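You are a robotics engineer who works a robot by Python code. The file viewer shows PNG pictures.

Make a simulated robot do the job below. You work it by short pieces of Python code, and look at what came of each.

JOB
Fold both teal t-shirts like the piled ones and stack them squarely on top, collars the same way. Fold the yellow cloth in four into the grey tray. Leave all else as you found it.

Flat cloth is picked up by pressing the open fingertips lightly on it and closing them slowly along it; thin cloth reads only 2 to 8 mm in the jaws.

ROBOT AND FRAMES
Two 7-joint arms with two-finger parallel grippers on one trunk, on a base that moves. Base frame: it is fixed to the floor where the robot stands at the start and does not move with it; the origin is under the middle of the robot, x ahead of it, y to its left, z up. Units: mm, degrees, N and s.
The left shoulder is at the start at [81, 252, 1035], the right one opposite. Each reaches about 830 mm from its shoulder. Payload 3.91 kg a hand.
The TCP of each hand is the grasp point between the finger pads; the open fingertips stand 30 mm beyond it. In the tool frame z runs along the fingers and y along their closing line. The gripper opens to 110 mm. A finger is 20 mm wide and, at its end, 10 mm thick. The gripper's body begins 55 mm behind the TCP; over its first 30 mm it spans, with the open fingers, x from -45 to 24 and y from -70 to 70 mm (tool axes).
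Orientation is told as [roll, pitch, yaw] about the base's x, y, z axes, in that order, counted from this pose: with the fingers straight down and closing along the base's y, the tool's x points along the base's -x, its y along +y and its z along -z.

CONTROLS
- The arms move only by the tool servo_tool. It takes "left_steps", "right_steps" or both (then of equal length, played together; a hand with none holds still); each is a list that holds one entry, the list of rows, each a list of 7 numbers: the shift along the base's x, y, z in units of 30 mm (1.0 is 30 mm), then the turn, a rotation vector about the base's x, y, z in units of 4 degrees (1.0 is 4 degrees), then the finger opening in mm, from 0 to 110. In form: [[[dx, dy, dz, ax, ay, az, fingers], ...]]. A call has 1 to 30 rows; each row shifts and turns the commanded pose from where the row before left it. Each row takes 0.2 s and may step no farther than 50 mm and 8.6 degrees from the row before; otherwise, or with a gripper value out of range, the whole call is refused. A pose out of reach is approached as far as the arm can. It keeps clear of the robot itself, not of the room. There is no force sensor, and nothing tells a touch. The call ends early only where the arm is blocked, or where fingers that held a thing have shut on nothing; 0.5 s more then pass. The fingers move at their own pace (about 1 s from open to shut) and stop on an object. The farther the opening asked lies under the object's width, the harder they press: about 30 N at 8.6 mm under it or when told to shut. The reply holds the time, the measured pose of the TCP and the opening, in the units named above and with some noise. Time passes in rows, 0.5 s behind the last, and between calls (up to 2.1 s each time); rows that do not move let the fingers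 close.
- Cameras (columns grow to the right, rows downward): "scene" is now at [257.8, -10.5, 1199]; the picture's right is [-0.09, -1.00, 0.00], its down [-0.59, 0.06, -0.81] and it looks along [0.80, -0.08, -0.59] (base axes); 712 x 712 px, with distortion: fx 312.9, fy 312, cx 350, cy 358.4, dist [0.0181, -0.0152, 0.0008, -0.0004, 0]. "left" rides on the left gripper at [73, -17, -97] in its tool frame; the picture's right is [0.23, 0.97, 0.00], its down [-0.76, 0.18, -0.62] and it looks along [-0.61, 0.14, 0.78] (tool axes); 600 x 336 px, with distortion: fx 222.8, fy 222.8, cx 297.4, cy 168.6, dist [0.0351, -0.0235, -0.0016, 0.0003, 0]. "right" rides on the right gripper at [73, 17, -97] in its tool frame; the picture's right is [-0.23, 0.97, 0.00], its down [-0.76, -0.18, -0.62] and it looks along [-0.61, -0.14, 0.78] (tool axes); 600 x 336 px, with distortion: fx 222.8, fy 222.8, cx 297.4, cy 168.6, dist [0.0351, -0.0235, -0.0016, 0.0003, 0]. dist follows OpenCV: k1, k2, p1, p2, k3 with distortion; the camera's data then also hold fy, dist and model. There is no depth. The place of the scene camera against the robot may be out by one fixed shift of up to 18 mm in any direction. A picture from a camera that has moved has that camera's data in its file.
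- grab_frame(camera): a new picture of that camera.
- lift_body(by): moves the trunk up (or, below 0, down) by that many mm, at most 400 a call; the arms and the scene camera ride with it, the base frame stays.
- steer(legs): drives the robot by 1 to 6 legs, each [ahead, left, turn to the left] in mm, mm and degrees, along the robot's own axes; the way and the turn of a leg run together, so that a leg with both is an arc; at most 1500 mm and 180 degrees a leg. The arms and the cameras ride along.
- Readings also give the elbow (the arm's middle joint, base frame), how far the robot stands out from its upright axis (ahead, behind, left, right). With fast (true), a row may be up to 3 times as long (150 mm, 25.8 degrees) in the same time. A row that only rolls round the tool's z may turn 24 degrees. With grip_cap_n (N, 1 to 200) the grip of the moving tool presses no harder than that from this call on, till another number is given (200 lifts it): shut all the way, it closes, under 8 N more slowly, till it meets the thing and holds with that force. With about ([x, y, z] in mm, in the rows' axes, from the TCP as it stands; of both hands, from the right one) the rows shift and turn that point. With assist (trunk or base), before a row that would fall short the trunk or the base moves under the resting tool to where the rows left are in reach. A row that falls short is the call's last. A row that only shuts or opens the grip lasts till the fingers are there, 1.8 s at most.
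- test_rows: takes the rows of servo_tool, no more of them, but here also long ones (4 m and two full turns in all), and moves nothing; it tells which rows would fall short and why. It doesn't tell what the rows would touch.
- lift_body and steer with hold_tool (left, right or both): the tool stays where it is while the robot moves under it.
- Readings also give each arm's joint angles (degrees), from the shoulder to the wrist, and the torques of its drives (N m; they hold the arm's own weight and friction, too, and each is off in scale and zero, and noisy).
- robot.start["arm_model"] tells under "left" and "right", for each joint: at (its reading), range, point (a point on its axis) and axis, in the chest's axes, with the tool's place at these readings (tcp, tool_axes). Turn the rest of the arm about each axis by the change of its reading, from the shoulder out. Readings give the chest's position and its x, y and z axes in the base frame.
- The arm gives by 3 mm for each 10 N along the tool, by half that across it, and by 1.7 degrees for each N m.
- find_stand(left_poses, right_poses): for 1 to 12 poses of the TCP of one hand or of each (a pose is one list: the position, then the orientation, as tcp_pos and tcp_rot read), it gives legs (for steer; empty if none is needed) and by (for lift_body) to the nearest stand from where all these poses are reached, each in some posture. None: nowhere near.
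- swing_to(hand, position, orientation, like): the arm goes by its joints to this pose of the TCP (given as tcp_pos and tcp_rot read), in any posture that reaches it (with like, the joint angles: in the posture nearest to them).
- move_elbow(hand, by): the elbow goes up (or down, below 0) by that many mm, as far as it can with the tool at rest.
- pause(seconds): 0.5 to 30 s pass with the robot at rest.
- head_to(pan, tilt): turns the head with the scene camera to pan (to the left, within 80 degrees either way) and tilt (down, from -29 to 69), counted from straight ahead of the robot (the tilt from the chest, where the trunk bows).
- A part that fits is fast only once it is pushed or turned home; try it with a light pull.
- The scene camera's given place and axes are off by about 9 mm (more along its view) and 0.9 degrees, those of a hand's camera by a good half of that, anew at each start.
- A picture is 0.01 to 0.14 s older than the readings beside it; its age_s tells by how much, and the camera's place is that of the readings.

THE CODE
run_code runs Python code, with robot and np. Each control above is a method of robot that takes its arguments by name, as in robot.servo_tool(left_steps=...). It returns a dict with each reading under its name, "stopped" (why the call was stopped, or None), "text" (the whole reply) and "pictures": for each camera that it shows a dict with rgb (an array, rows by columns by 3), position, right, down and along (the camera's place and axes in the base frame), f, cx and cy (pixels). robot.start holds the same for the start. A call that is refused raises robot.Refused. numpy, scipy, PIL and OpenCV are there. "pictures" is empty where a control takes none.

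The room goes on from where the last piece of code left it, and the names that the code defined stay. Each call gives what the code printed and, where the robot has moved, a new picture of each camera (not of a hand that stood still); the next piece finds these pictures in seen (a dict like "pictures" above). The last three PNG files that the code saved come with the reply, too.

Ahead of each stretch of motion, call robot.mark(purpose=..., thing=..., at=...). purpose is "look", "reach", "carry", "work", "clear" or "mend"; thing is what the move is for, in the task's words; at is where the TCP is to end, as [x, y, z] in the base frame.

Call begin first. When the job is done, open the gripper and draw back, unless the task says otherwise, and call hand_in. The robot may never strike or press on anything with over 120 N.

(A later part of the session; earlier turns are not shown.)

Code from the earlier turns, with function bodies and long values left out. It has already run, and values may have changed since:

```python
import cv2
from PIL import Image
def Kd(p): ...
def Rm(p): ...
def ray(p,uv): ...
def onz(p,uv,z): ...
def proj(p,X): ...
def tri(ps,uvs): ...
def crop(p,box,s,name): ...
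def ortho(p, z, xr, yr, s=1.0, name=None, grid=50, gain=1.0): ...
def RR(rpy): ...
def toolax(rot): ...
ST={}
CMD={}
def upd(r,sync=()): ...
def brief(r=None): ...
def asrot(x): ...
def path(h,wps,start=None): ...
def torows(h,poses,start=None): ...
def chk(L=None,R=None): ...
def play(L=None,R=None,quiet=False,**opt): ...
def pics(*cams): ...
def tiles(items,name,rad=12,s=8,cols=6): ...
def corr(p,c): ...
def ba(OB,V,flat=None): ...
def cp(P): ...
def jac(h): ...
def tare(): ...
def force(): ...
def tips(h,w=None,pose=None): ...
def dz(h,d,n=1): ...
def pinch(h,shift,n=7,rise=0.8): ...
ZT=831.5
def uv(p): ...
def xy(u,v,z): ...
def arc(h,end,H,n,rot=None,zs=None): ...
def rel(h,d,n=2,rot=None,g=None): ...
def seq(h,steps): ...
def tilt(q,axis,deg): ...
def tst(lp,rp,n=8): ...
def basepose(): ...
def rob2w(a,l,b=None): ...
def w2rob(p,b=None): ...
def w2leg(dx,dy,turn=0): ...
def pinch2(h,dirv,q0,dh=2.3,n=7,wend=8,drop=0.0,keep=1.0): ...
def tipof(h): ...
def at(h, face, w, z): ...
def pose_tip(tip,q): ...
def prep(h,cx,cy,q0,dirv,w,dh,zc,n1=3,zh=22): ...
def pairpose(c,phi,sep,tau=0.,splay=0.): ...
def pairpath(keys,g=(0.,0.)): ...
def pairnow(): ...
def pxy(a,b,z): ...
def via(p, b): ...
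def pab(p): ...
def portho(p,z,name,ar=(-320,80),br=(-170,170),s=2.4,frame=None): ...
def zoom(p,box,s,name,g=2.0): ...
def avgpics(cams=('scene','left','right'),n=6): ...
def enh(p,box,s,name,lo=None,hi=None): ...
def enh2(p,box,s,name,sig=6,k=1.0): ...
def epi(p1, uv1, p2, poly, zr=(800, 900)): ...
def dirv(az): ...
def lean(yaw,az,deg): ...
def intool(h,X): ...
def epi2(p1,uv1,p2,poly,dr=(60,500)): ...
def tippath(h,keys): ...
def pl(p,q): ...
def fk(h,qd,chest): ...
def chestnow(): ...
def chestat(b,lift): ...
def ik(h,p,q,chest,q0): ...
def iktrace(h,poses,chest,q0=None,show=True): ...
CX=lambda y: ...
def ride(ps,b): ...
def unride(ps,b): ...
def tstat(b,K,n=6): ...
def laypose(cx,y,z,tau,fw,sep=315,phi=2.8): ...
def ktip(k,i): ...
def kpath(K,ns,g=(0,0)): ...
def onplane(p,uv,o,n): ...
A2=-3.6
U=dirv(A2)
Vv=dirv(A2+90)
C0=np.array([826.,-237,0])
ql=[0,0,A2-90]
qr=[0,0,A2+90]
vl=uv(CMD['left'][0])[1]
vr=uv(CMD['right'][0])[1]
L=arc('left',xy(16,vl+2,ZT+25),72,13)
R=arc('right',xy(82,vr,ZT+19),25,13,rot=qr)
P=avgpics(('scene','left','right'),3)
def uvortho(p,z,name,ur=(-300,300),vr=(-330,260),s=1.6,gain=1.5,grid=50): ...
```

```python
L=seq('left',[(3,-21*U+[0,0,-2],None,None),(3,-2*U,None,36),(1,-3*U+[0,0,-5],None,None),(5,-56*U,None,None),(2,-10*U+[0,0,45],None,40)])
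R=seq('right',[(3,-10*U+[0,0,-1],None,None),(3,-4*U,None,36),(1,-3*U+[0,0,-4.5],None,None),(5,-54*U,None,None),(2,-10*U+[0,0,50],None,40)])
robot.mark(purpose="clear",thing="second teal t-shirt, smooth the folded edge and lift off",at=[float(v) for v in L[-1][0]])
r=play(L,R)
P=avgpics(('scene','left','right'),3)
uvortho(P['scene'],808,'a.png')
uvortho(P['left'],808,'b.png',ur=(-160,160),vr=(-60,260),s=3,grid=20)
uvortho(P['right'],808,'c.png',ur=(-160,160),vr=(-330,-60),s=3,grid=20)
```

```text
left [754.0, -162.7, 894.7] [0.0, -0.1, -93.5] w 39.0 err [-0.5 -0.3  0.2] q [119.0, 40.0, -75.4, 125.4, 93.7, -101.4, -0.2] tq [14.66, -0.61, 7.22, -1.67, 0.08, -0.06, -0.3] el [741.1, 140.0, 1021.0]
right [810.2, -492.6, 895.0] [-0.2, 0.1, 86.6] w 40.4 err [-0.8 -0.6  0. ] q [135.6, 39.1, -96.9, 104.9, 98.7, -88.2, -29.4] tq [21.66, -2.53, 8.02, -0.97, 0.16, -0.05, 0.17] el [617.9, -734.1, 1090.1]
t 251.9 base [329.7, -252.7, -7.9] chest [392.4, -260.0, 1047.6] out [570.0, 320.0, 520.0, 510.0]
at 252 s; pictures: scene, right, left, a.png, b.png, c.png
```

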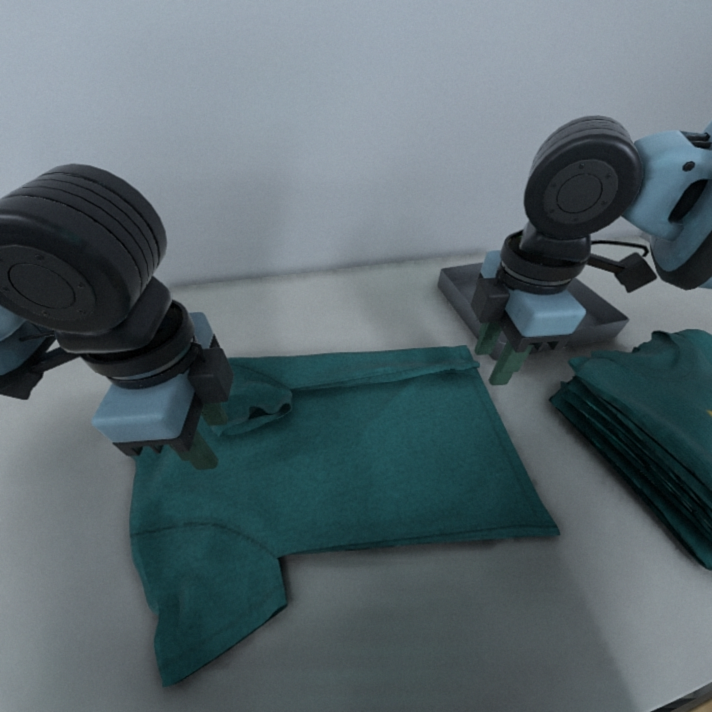

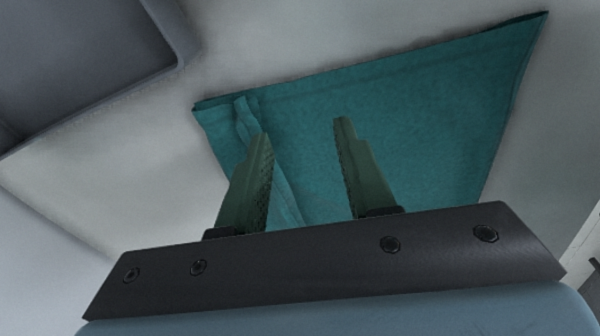

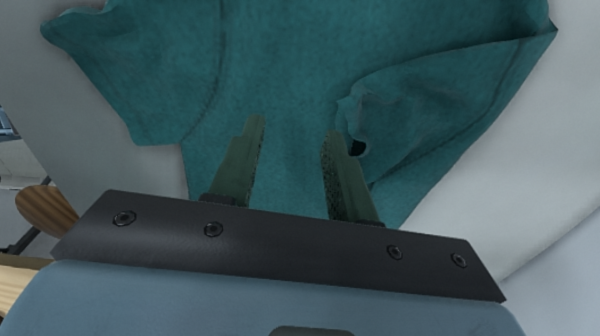

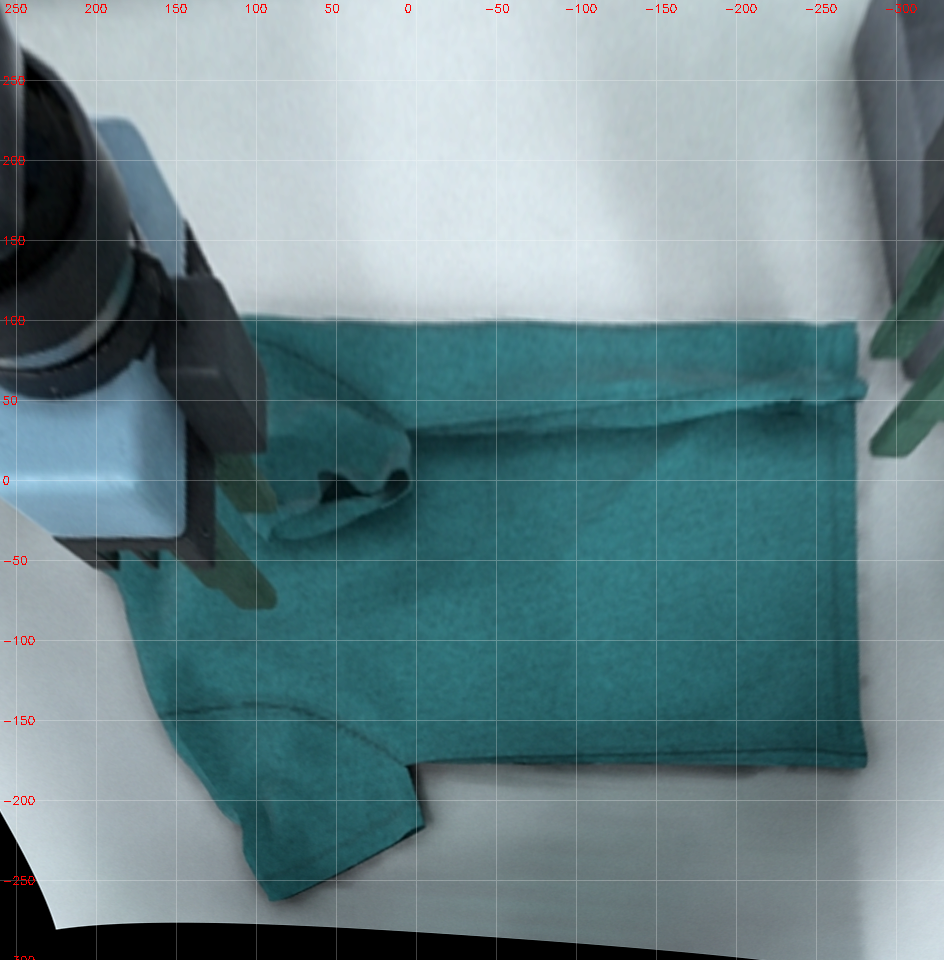

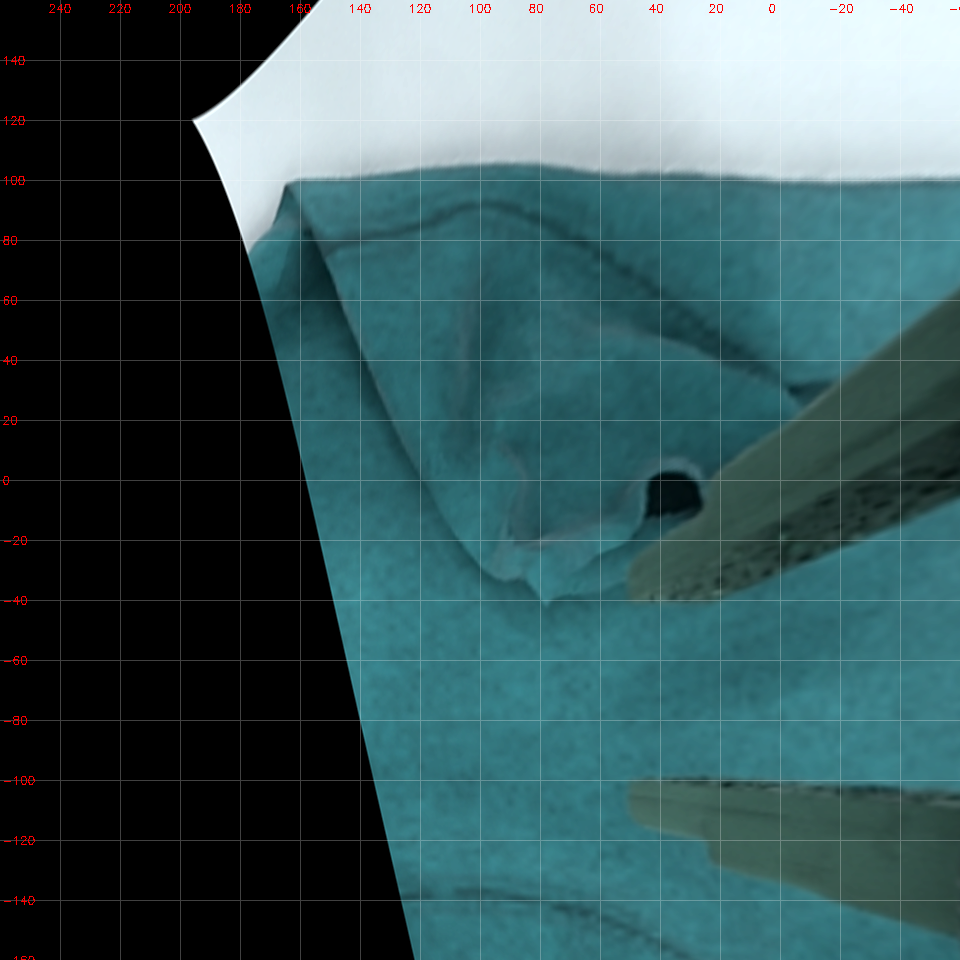

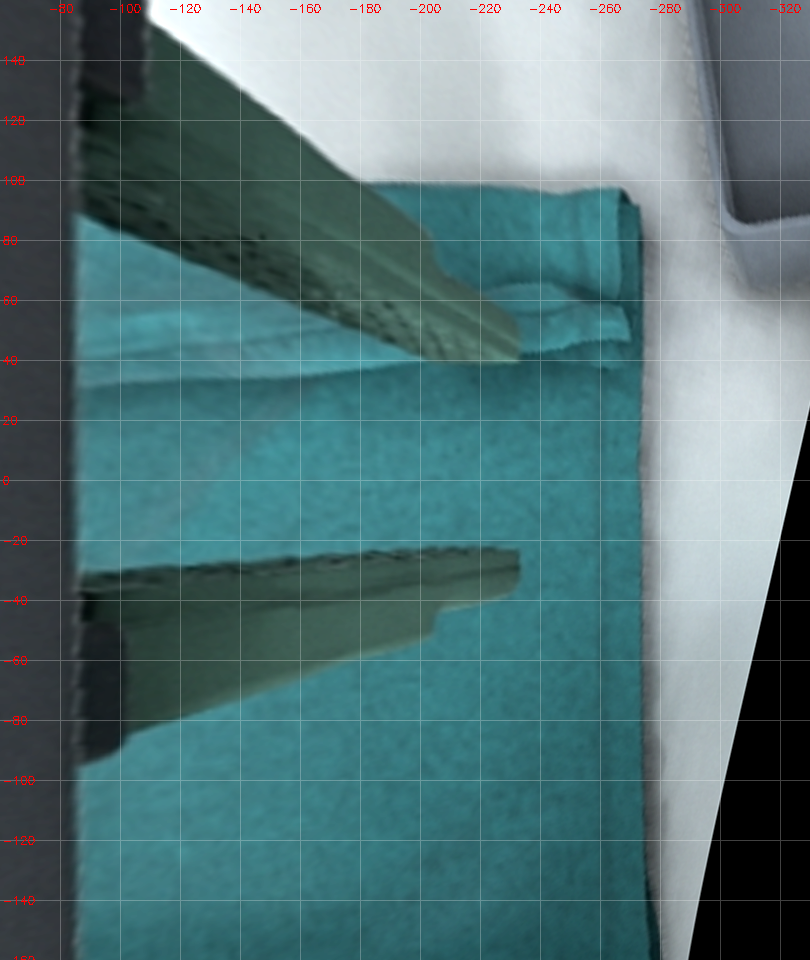

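```python
robot.mark(purpose='reach',thing='second teal t-shirt, near sleeve and hem corner',at=[float(v) for v in xy(-224,68,830)])
r=robot.steer(legs=[w2leg(-125,4)]); upd(r,('left','right')); brief(r)
P=avgpics(('scene','left','right'),3)
uvortho(P['scene'],806,'a.png')
uvortho(P['left'],805,'b.png',ur=(-300,-100),vr=(-40,200),s=4,grid=20)
uvortho(P['right'],805,'c.png',ur=(-240,-40),vr=(-330,-160),s=4,grid=20)
```

```text
left [628.6, -158.5, 895.0] [0.0, -0.1, -93.5] w 39.0 err [0. 0. 0.] q [119.0, 40.0, -75.4, 125.4, 93.7, -101.4, -0.3] tq [14.77, -0.54, 7.55, -0.87, -0.06, -0.19, -0.24] el [615.9, 144.2, 1021.0]
right [685.8, -488.4, 895.5] [-0.3, 0.1, 86.6] w 40.4 err [0. 0. 0.] q [135.6, 39.0, -96.9, 104.7, 98.8, -88.3, -29.5] tq [21.28, -1.82, 7.98, -0.45, 0.05, 0.02, 0.22] el [494.1, -730.0, 1090.0]
t 253.5 base [201.8, -247.9, -7.7] chest [267.1, -255.8, 1047.6] out [570.0, 320.0, 510.0, 510.0]
at 253 s; pictures: scene, right, left, a.png, b.png, c.png
```

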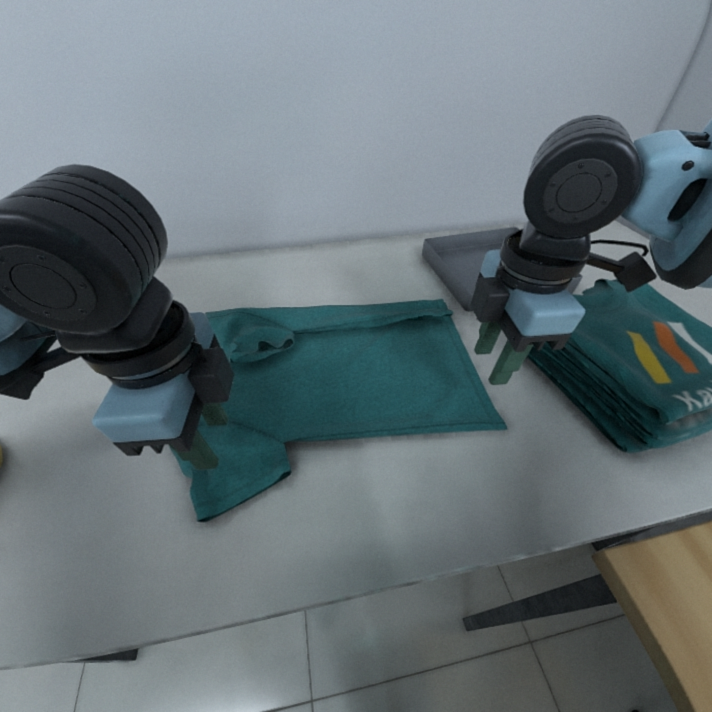

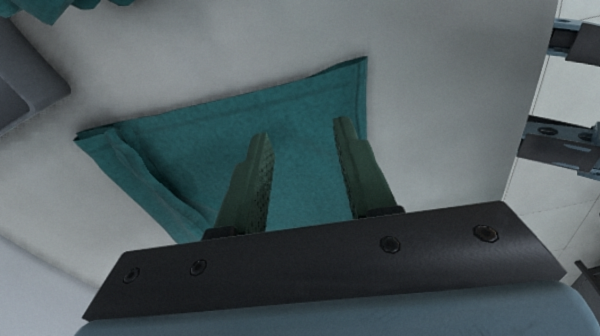

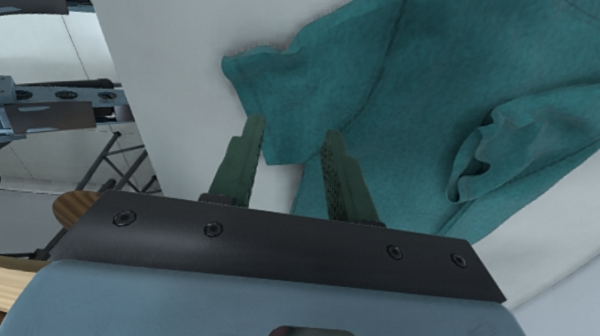

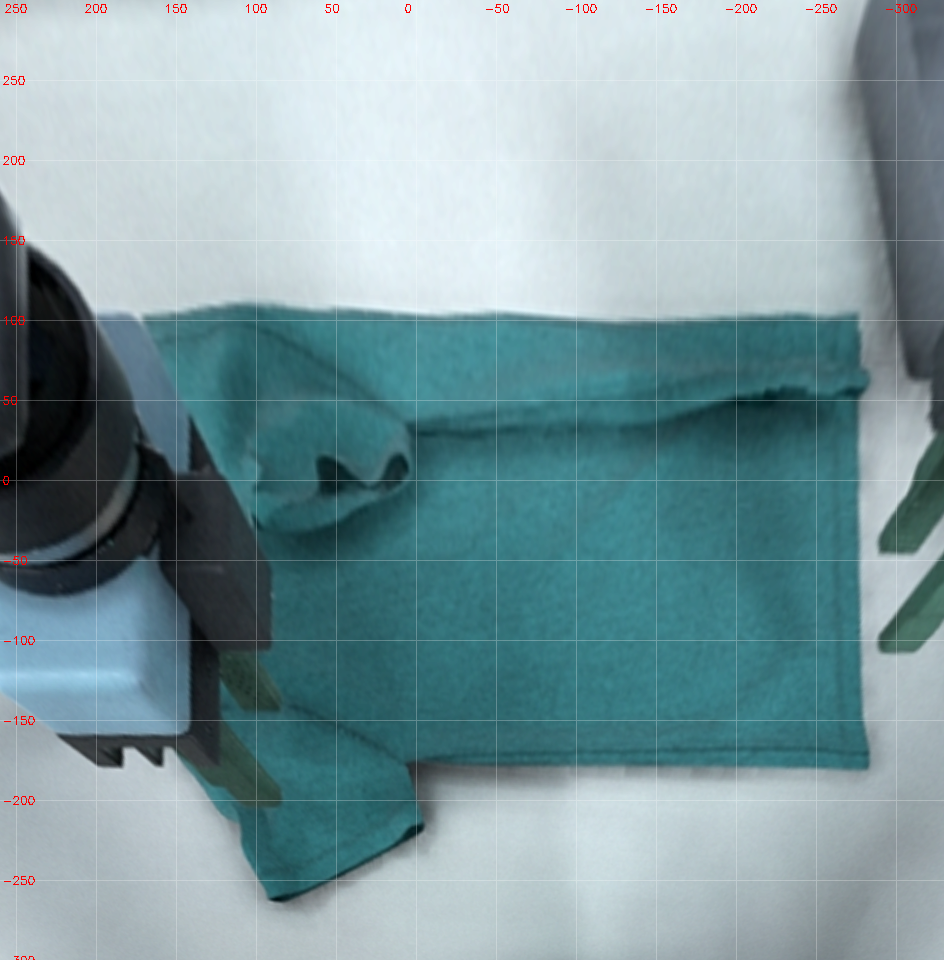

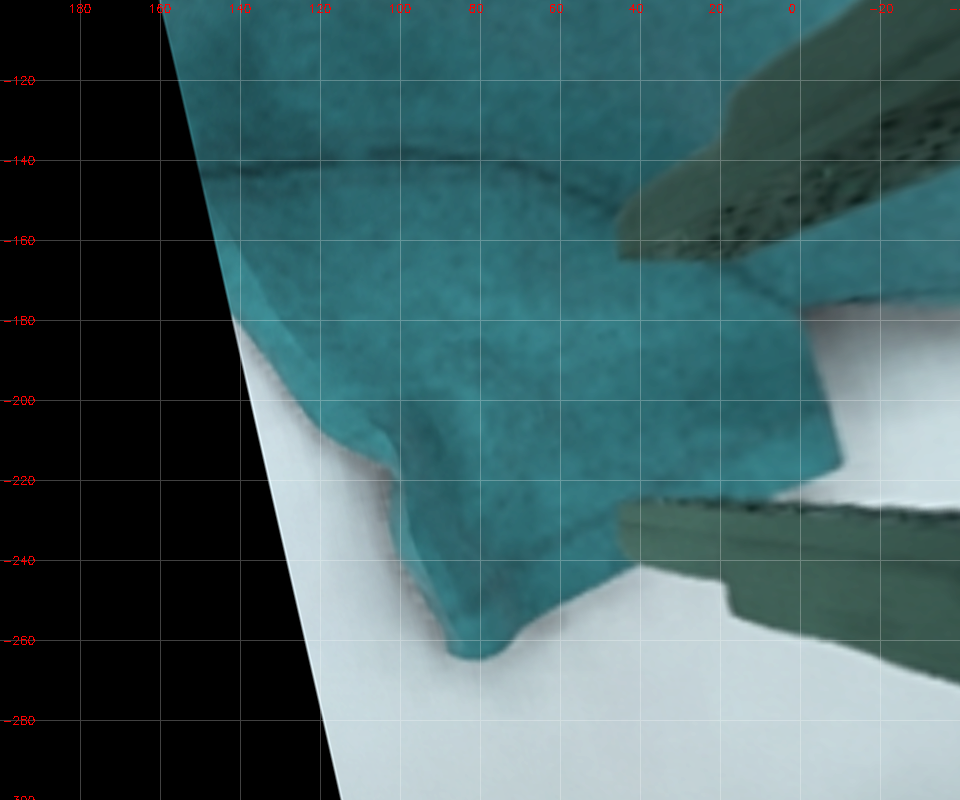

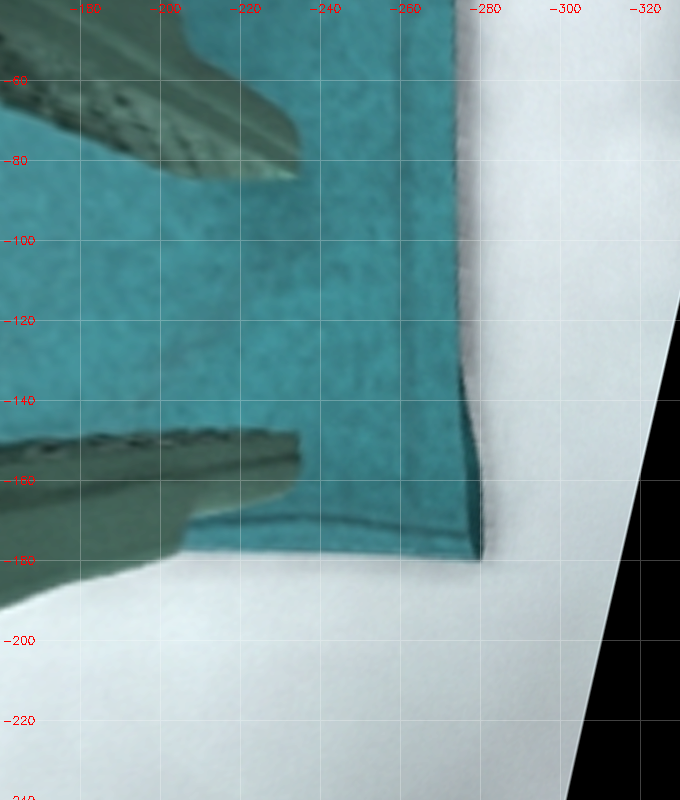

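```python
CMD['left']=CMD['left'][:2]+(39.,); CMD['right']=CMD['right'][:2]+(40.,)
a=xy(-224,62,0); b=xy(-151.5,-260,0)
L=prep('left',a[0],a[1],ql,U,39,0.8,829.5,n1=4,zh=16); R=prep('right',b[0],b[1],qr,U,40,0.8,829.5,n1=4,zh=16)
chk(L,R)
r=play(L,R)
P=pics('left','right')
zoom(P['right'],(200,70,400,200),5,'a.png',1.5)
zoom(P['left'],(200,70,400,200),5,'b.png',1.5)
```

```text
left 7 max step 17.7 max turn 0.24
right 7 max step 18.9 max turn 0.16
every row is in reach
left [606.0, -161.0, 831.5] [1.0, -0.1, -93.5] w 39.0 err [0.2 0.  2. ] q [111.9, 40.3, -80.4, 130.5, 83.4, -97.2, 3.4] tq [12.11, 0.31, 5.71, -1.15, -0.09, -0.07, -0.27] el [610.9, 146.0, 985.0]
right [657.7, -486.8, 831.2] [-0.8, 0.2, 86.7] w 40.4 err [-0.3  0.1  1.7] q [129.3, 41.7, -99.6, 112.2, 90.9, -82.8, -24.4] tq [18.33, -1.78, 6.79, 0.08, 0.2, -0.02, 0.2] el [487.0, -741.9, 1057.9]
t 255.2 base [201.3, -245.7, -7.9] chest [266.7, -255.6, 1047.7] out [540.0, 320.0, 510.0, 520.0]
at 255 s; pictures: scene, right, left, a.png, b.png
```

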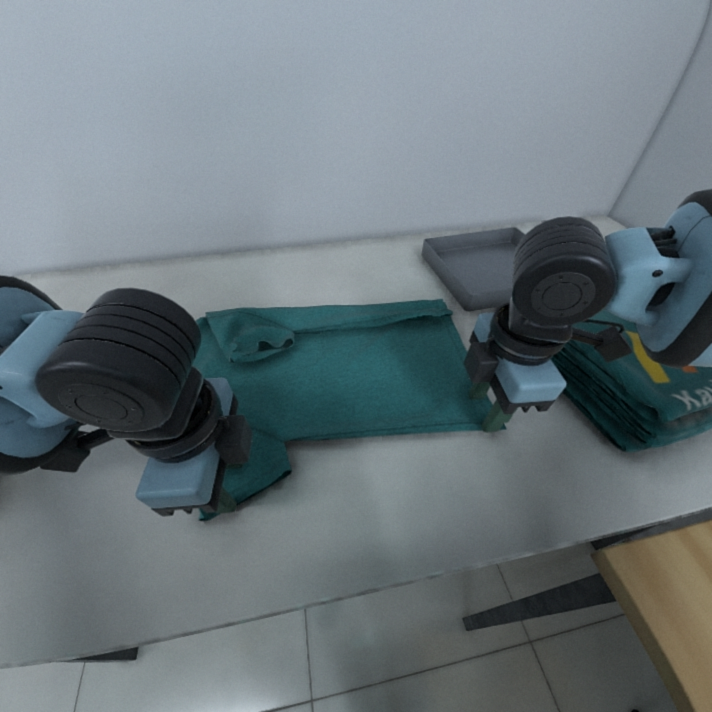

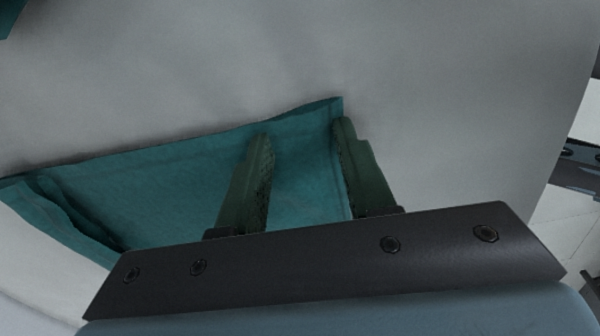

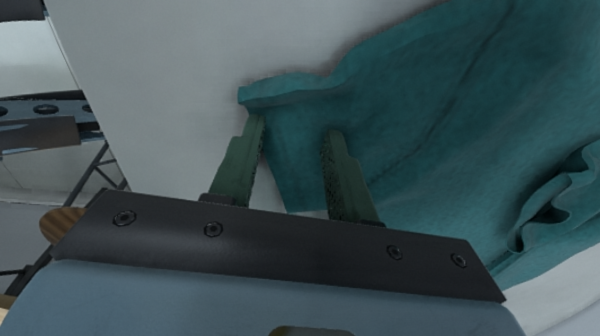

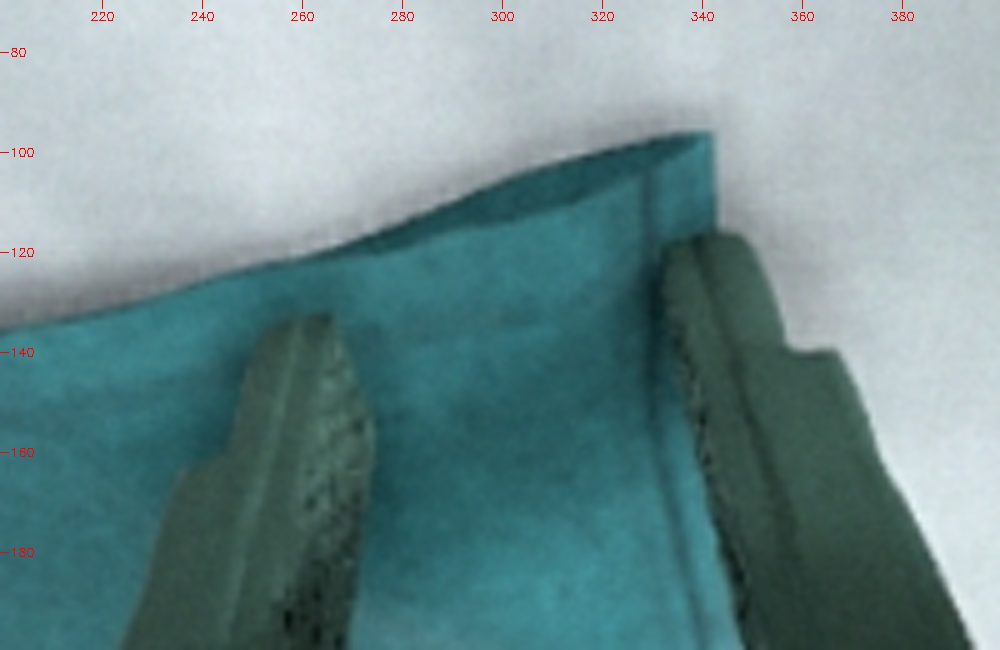

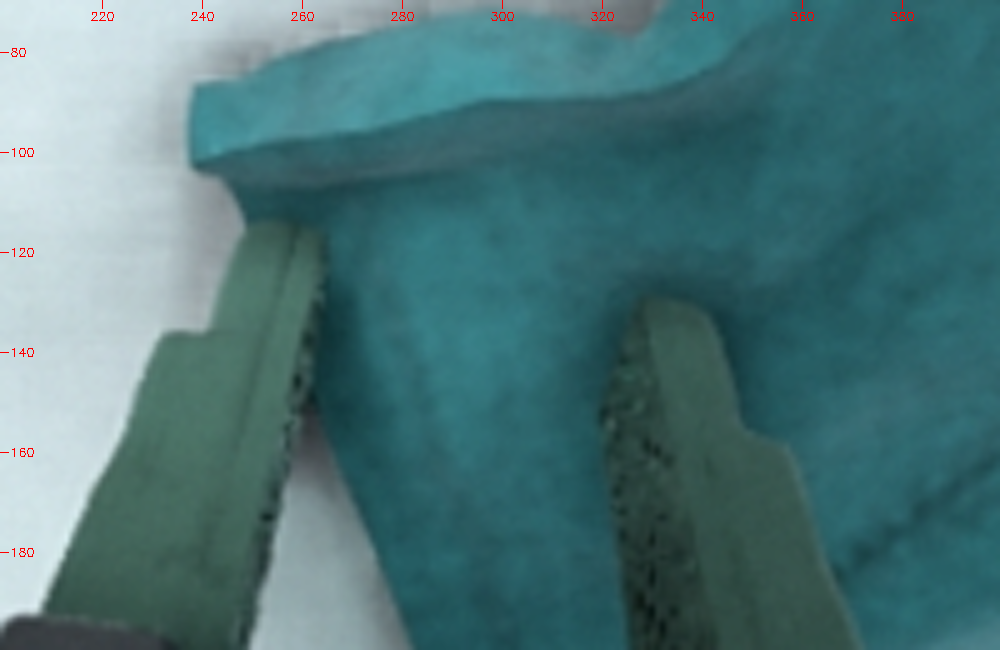

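```python
robot.mark(purpose="work",thing="second teal t-shirt, pinch near side",at=[float(v) for v in xy(-208,62,830)])
r=play(pinch2('left',U,ql,dh=0.8,drop=0.2,n=7),pinch2('right',U,qr,dh=0.8,drop=0.2,n=7))
print(uv(tipof('left')),uv(tipof('right')))
if ST['left_grip_width']>1.5 and ST['right_grip_width']>1.5:
    vl=uv(CMD['left'][0])[1];vr=uv(CMD['right'][0])[1]
    L=arc('left',xy(-14,vl,ZT+36),78,13,rot=ql); R=arc('right',xy(-80,vr,ZT+20),27,13,rot=qr)
    robot.mark(purpose="work",thing="second teal t-shirt, fold near side in",at=[float(v) for v in L[-1][0]])
    r=play(L,R)
P=avgpics(('scene','left','right'),3)
uvortho(P['scene'],806,'a.png')
uvortho(P['left'],808,'b.png',ur=(-160,160),vr=(-60,260),s=3,grid=20)
uvortho(P['right'],808,'c.png',ur=(-160,160),vr=(-330,-60),s=3,grid=20)
```

```text
left [620.3, -161.4, 831.5] [2.5, 0.0, -93.5] w 3.3 err [-0.2  0.5  2.2] q [112.1, 40.3, -80.3, 128.8, 81.9, -97.2, 1.5] tq [13.25, 1.01, 5.81, -0.31, -0.14, -0.19, -0.28] el [611.1, 145.9, 985.8]
right [672.8, -487.2, 831.0] [-2.8, 0.1, 86.5] w 3.4 err [-0.3  0.7  1.7] q [130.1, 40.9, -100.5, 110.3, 89.7, -81.2, -25.2] tq [18.95, -1.28, 6.55, 0.29, 0.05, -0.01, 0.2] el [489.9, -738.3, 1060.0]
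t 257.5 base [201.4, -245.8, -7.9] chest [266.8, -255.6, 1047.2] out [550.0, 320.0, 510.0, 520.0]
(np.float64(-208.50000000000009), np.float64(61.99999999999998)) (np.float64(-135.49999999999994), np.float64(-259.99999999999994))
left [816.2, -173.9, 867.4] [0.4, 0.1, -93.4] w 3.3 err [ 0.3  0.3 -0.1] q [121.9, 28.2, -82.9, 81.7, 87.0, -95.7, -32.3] tq [19.44, 0.2, 8.16, -1.01, 0.07, -0.15, -0.24] el [640.8, 79.0, 1027.9]
right [729.7, -491.3, 851.1] [0.1, -0.2, 86.5] w 3.4 err [-0.1  0.2 -0.4] q [131.2, 34.5, -99.2, 93.9, 96.0, -84.5, -35.8] tq [22.62, -1.12, 8.16, -0.01, 0.01, -0.02, 0.23] el [513.0, -709.9, 1067.1]
t 260.7 base [201.3, -245.8, -7.9] chest [267.6, -255.7, 1045.8] out [650.0, 320.0, 460.0, 490.0]
at 261 s; pictures: scene, right, left, a.png, b.png, c.png
```

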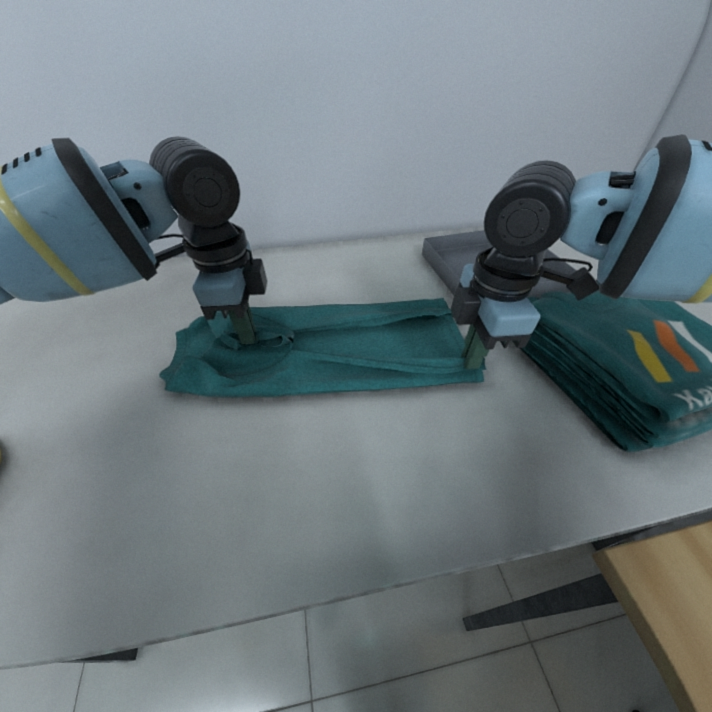

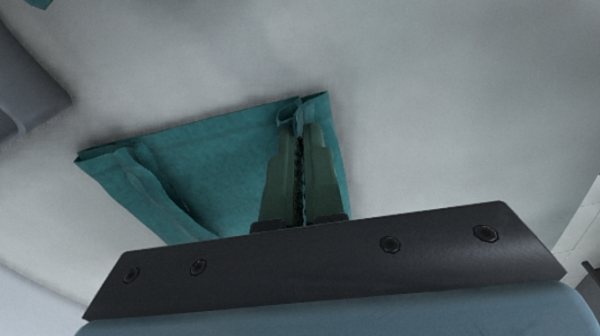

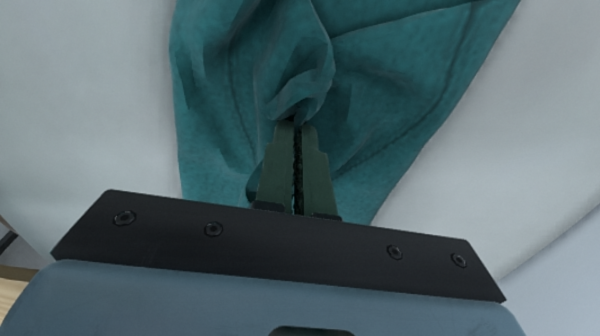

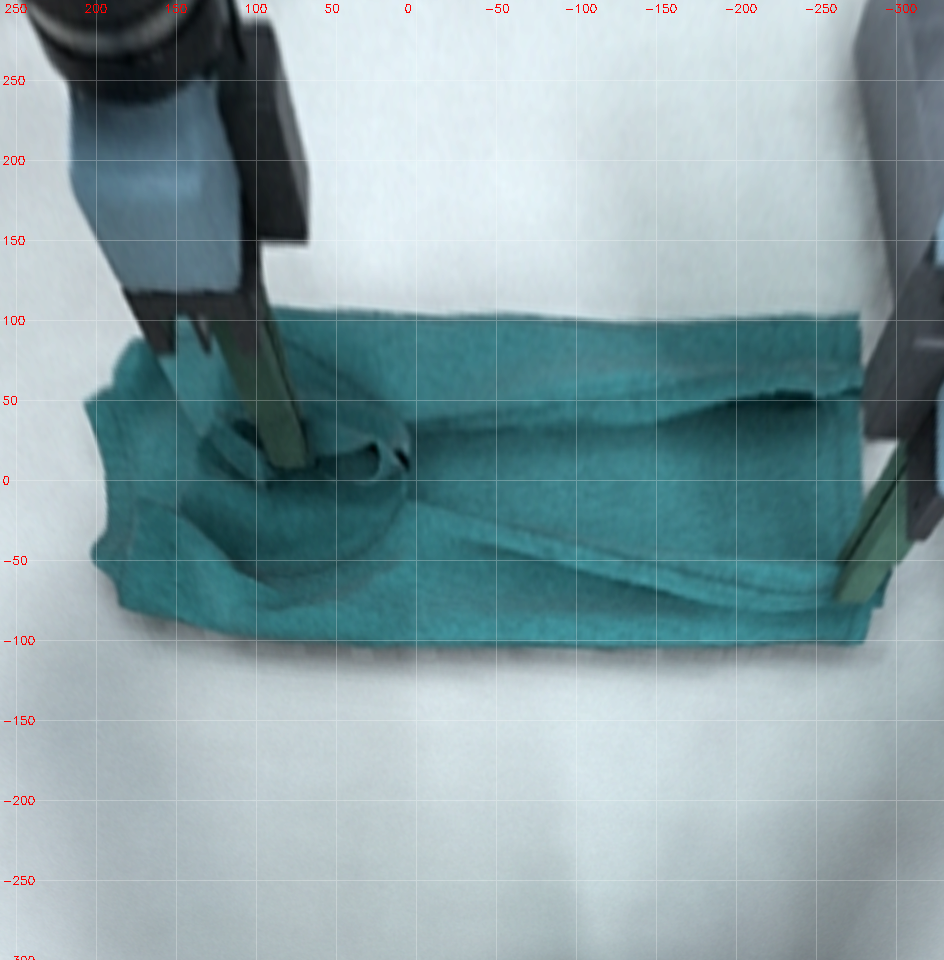

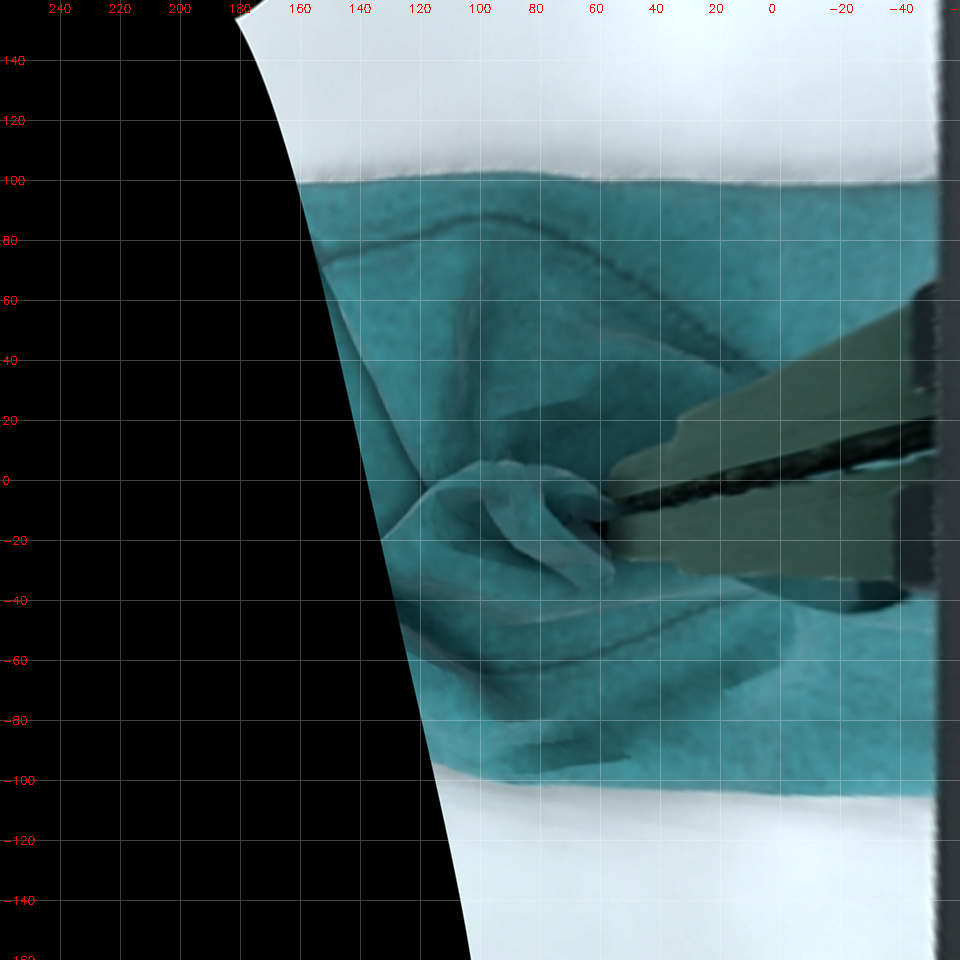

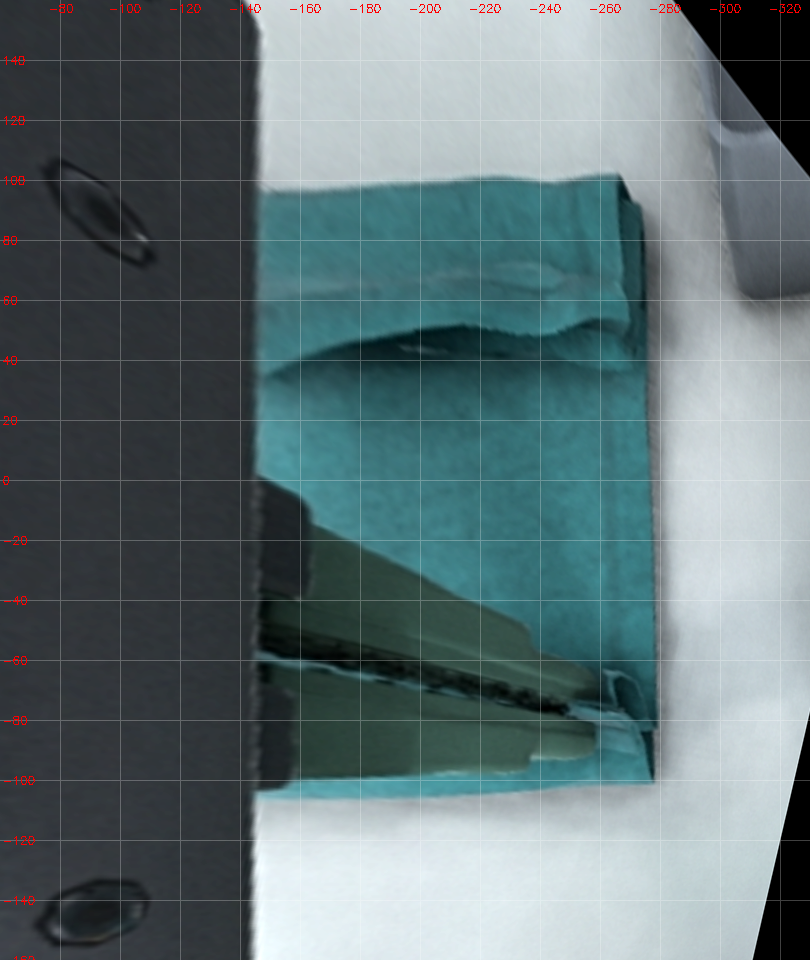

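```python
L=seq('left',[(2,6*U+[0,0,-7],None,None),(3,3*U+[0,0,-2],None,36),(1,3*U+[0,0,-4],None,None),(5,58*U+[0,0,-2],None,None),(2,10*U+[0,0,45],None,42)])
R=seq('right',[(2,8*U+[0,0,-2],None,None),(3,4*U,None,36),(1,3*U+[0,0,-5.5],None,None),(5,62*U,None,None),(2,8*U+[0,0,52],None,42)])
robot.mark(purpose="clear",thing="second teal t-shirt, smooth the folded edge and lift off",at=[float(v) for v in L[-1][0]])
r=play(L,R)
P=avgpics(('scene','left','right'),3)
uvortho(P['scene'],808,'a.png',ur=(-200,200),s=1.8)
uvortho(P['left'],808,'b.png',ur=(-160,160),vr=(-60,260),s=3,grid=20)
uvortho(P['right'],808,'c.png',ur=(-160,160),vr=(-330,-60),s=3,grid=20)
```

```text
left [895.7, -178.9, 897.2] [-0.2, -0.1, -93.4] w 41.8 err [-0.1  0.4 -0.3] q [125.0, 15.5, -81.1, 50.6, 85.2, -97.9, -50.6] tq [21.55, 0.14, 6.79, 0.13, 0.02, 0.03, -0.2] el [652.0, 6.2, 1047.9]
right [814.6, -495.8, 895.9] [0.0, 0.2, 86.5] w 42.4 err [-0.1  1.  -0.1] q [132.1, 22.8, -96.1, 66.9, 98.0, -90.6, -50.7] tq [26.9, -2.02, 7.22, -0.5, 0.06, 0.01, 0.21] el [548.1, -651.1, 1079.0]
t 264.0 base [201.4, -245.8, -7.9] chest [267.6, -255.5, 1047.3] out [730.0, 320.0, 390.0, 430.0]
at 264 s; pictures: scene, right, left, a.png, b.png, c.png
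```

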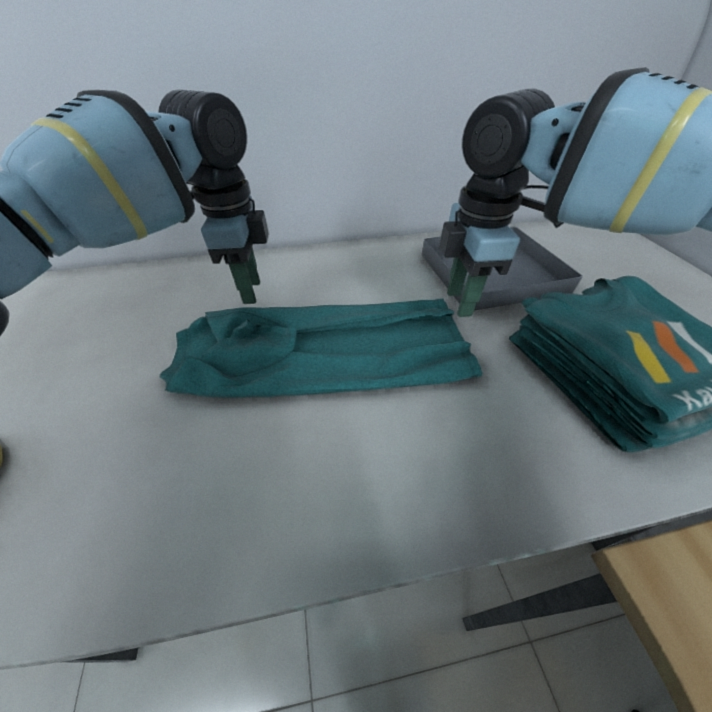

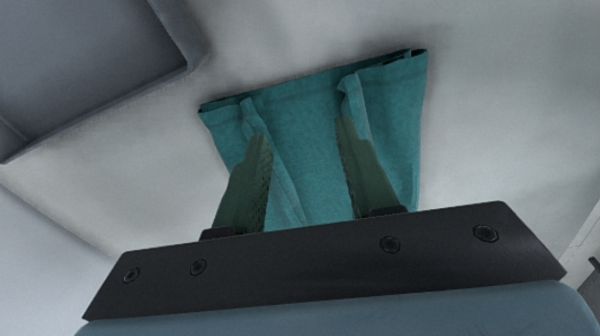

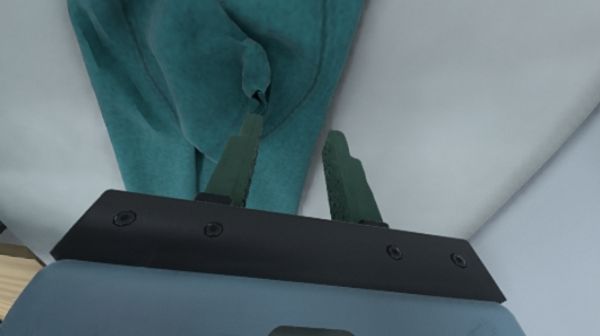

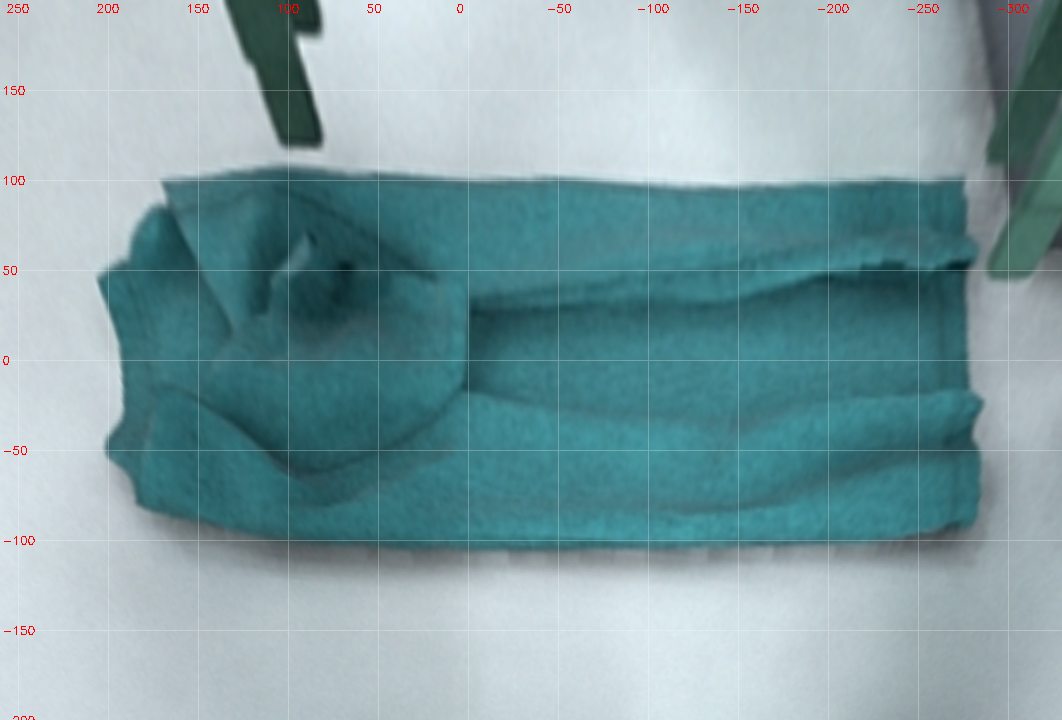

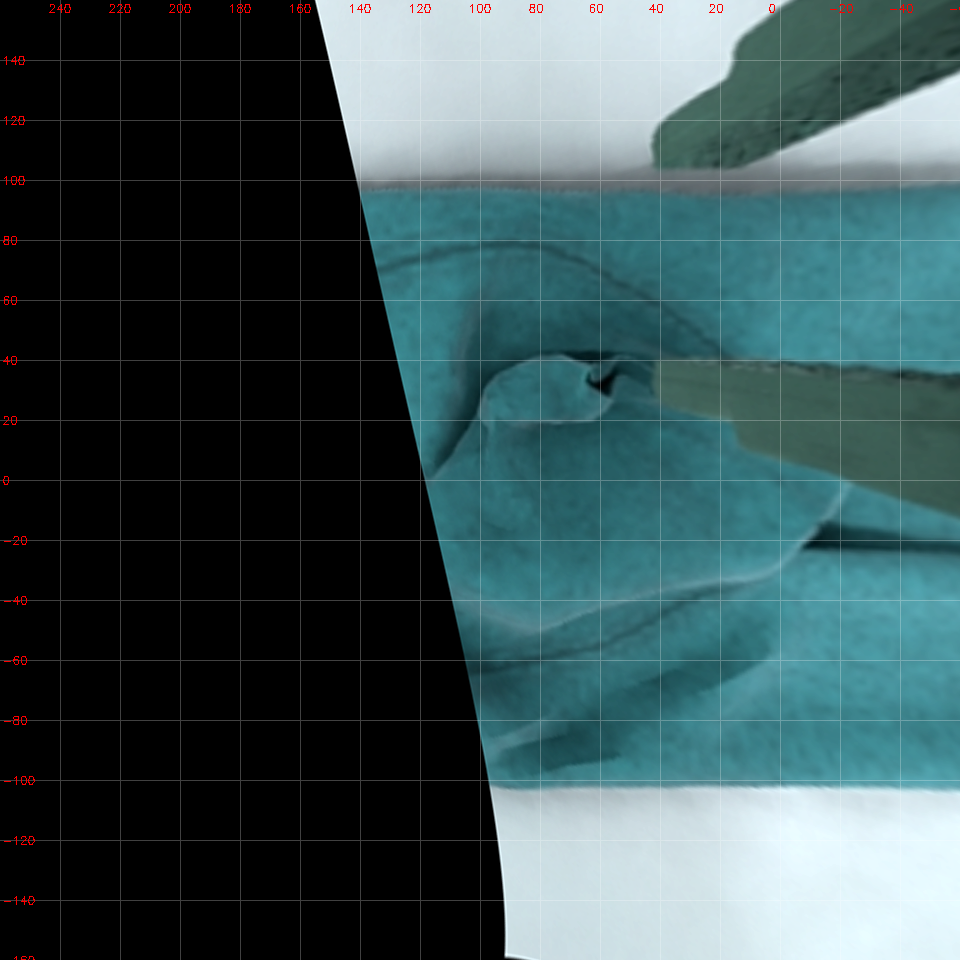

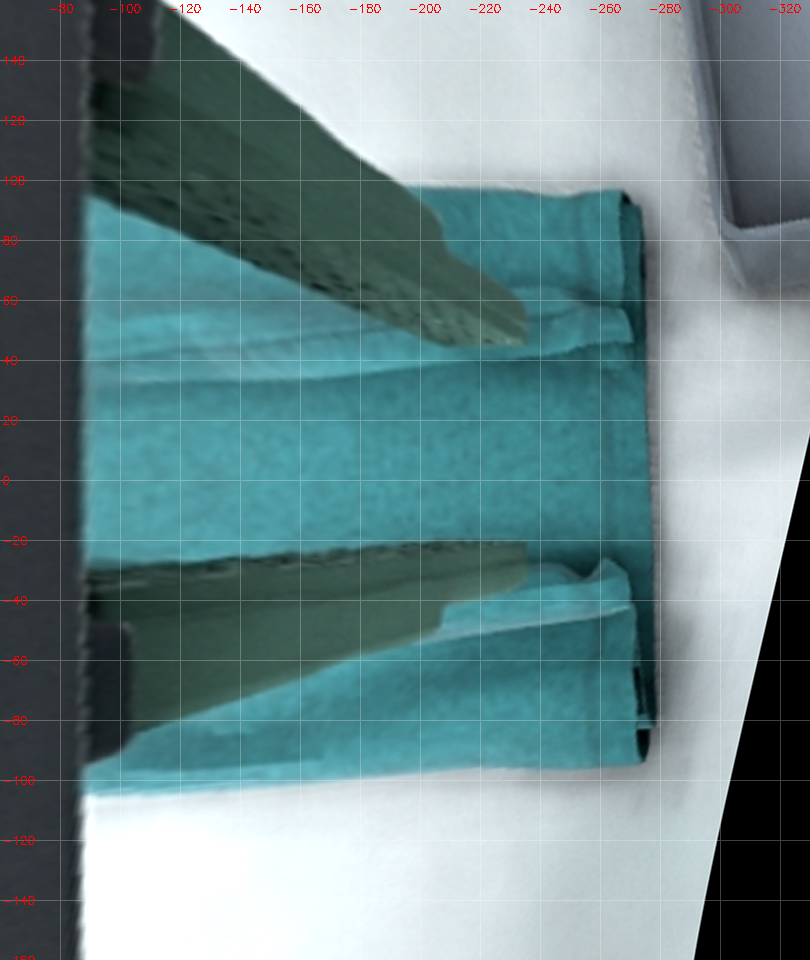

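```python
S4=(318,-48,-22); dth=basepose()[1]-S4[2]
yl,yr=A2-180,A2
L=path('left',[(12,via(xy(70,158,893),S4),[0,0,yl+dth],42)])
R=path('right',[(12,via(xy(-68,158,893),S4),[0,0,yr+dth],42)])
chk(L,R); print(L[-1][0],R[-1][0])
print(tst([(via(xy(70,165,830),S4),[0,0,yl+dth])],[(via(xy(-68,165,830),S4),[0,0,yr+dth])]))
```

```text
left 12 max step 10.200000000000001 max turn 6.32
right 12 max step 31.200000000000003 max turn 6.32
every row is in reach
[ 780.17285149 -137.23862272  893.        ] [ 644.48367425 -162.38712524  893.        ]
every row is in reach
None
at 264 s; pictures: scene
```

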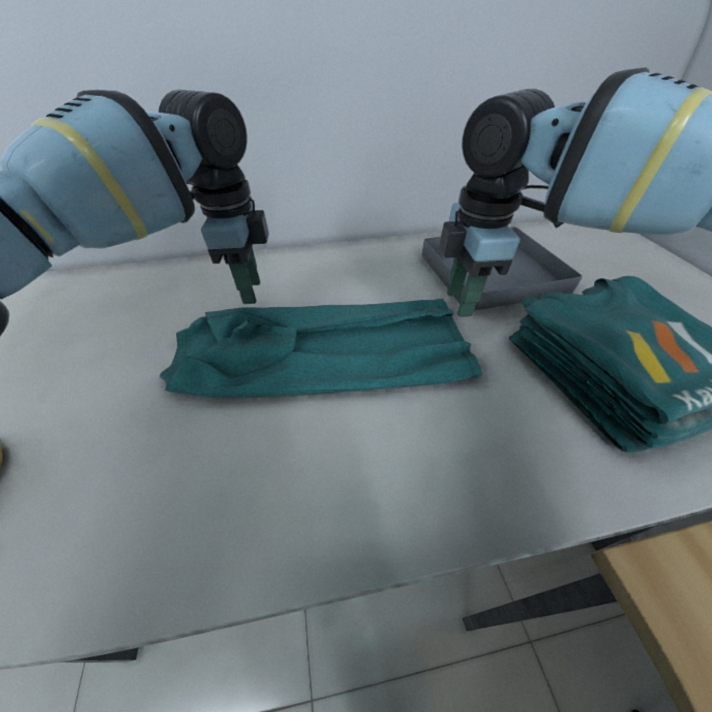

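```python
robot.mark(purpose='reach',thing='second teal t-shirt, shoulder corners',at=[float(v) for v in xy(70,165,830)])
r=play(L,R)
o,hd=basepose()
r=robot.steer(legs=[w2leg(S4[0]-o[0],S4[1]-o[1],S4[2]-hd)]); upd(r,('left','right')); brief(r)
P=avgpics(('scene','left','right'),3)
uvortho(P['left'],807,'a.png',ur=(-120,130),vr=(40,240),s=4,grid=20)
uvortho(P['right'],807,'b.png',ur=(-120,130),vr=(40,240),s=4,grid=20)
print(uv(tipof('left')),uv(tipof('right')))
```

```text
left [780.3, -137.4, 891.7] [-0.1, 0.1, -169.5] w 41.8 err [ 0.1 -0.2 -1.3] q [122.8, 36.6, -80.8, 93.8, 89.7, -98.7, -104.5] tq [19.2, -0.84, 8.51, -1.02, 0.07, -0.11, -0.23] el [625.0, 124.9, 1036.1]
right [643.9, -161.5, 893.0] [-0.2, 0.1, 10.3] w 42.4 err [-0.6  0.9  0. ] q [137.3, -10.8, -96.0, 80.5, 104.6, -84.2, 71.6] tq [20.99, 1.7, 8.29, -1.43, 0.0, -0.07, 0.2] el [572.1, -460.1, 1107.9]
t 266.9 base [201.3, -245.7, -7.9] chest [267.4, -255.7, 1047.0] out [650.0, 320.0, 500.0, 320.0]
left [906.0, -84.5, 892.4] [-0.1, 0.0, 176.6] w 41.8 err [0. 0. 0.] q [122.6, 36.6, -81.0, 93.7, 89.7, -98.5, -104.5] tq [18.78, -0.48, 8.33, -0.72, -0.07, -0.01, -0.24] el [818.9, 208.2, 1036.8]
right [767.4, -75.5, 893.7] [0.0, 0.0, -3.7] w 42.4 err [0. 0. 0.] q [125.4, -10.7, -83.9, 80.6, 90.8, -96.1, 73.1] tq [20.95, -0.69, 7.92, 0.82, 0.07, 0.02, 0.24] el [632.8, -350.9, 1051.1]
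t 270.5 base [318.8, -49.2, -22.1] chest [379.2, -75.3, 1048.9] out [650.0, 320.0, 500.0, 320.0]
(np.float64(70.2664012760535), np.float64(157.2746771796393)) (np.float64(-68.62503518988085), np.float64(157.50179219674808))
at 270 s; pictures: scene, right, left, a.png, b.png
```

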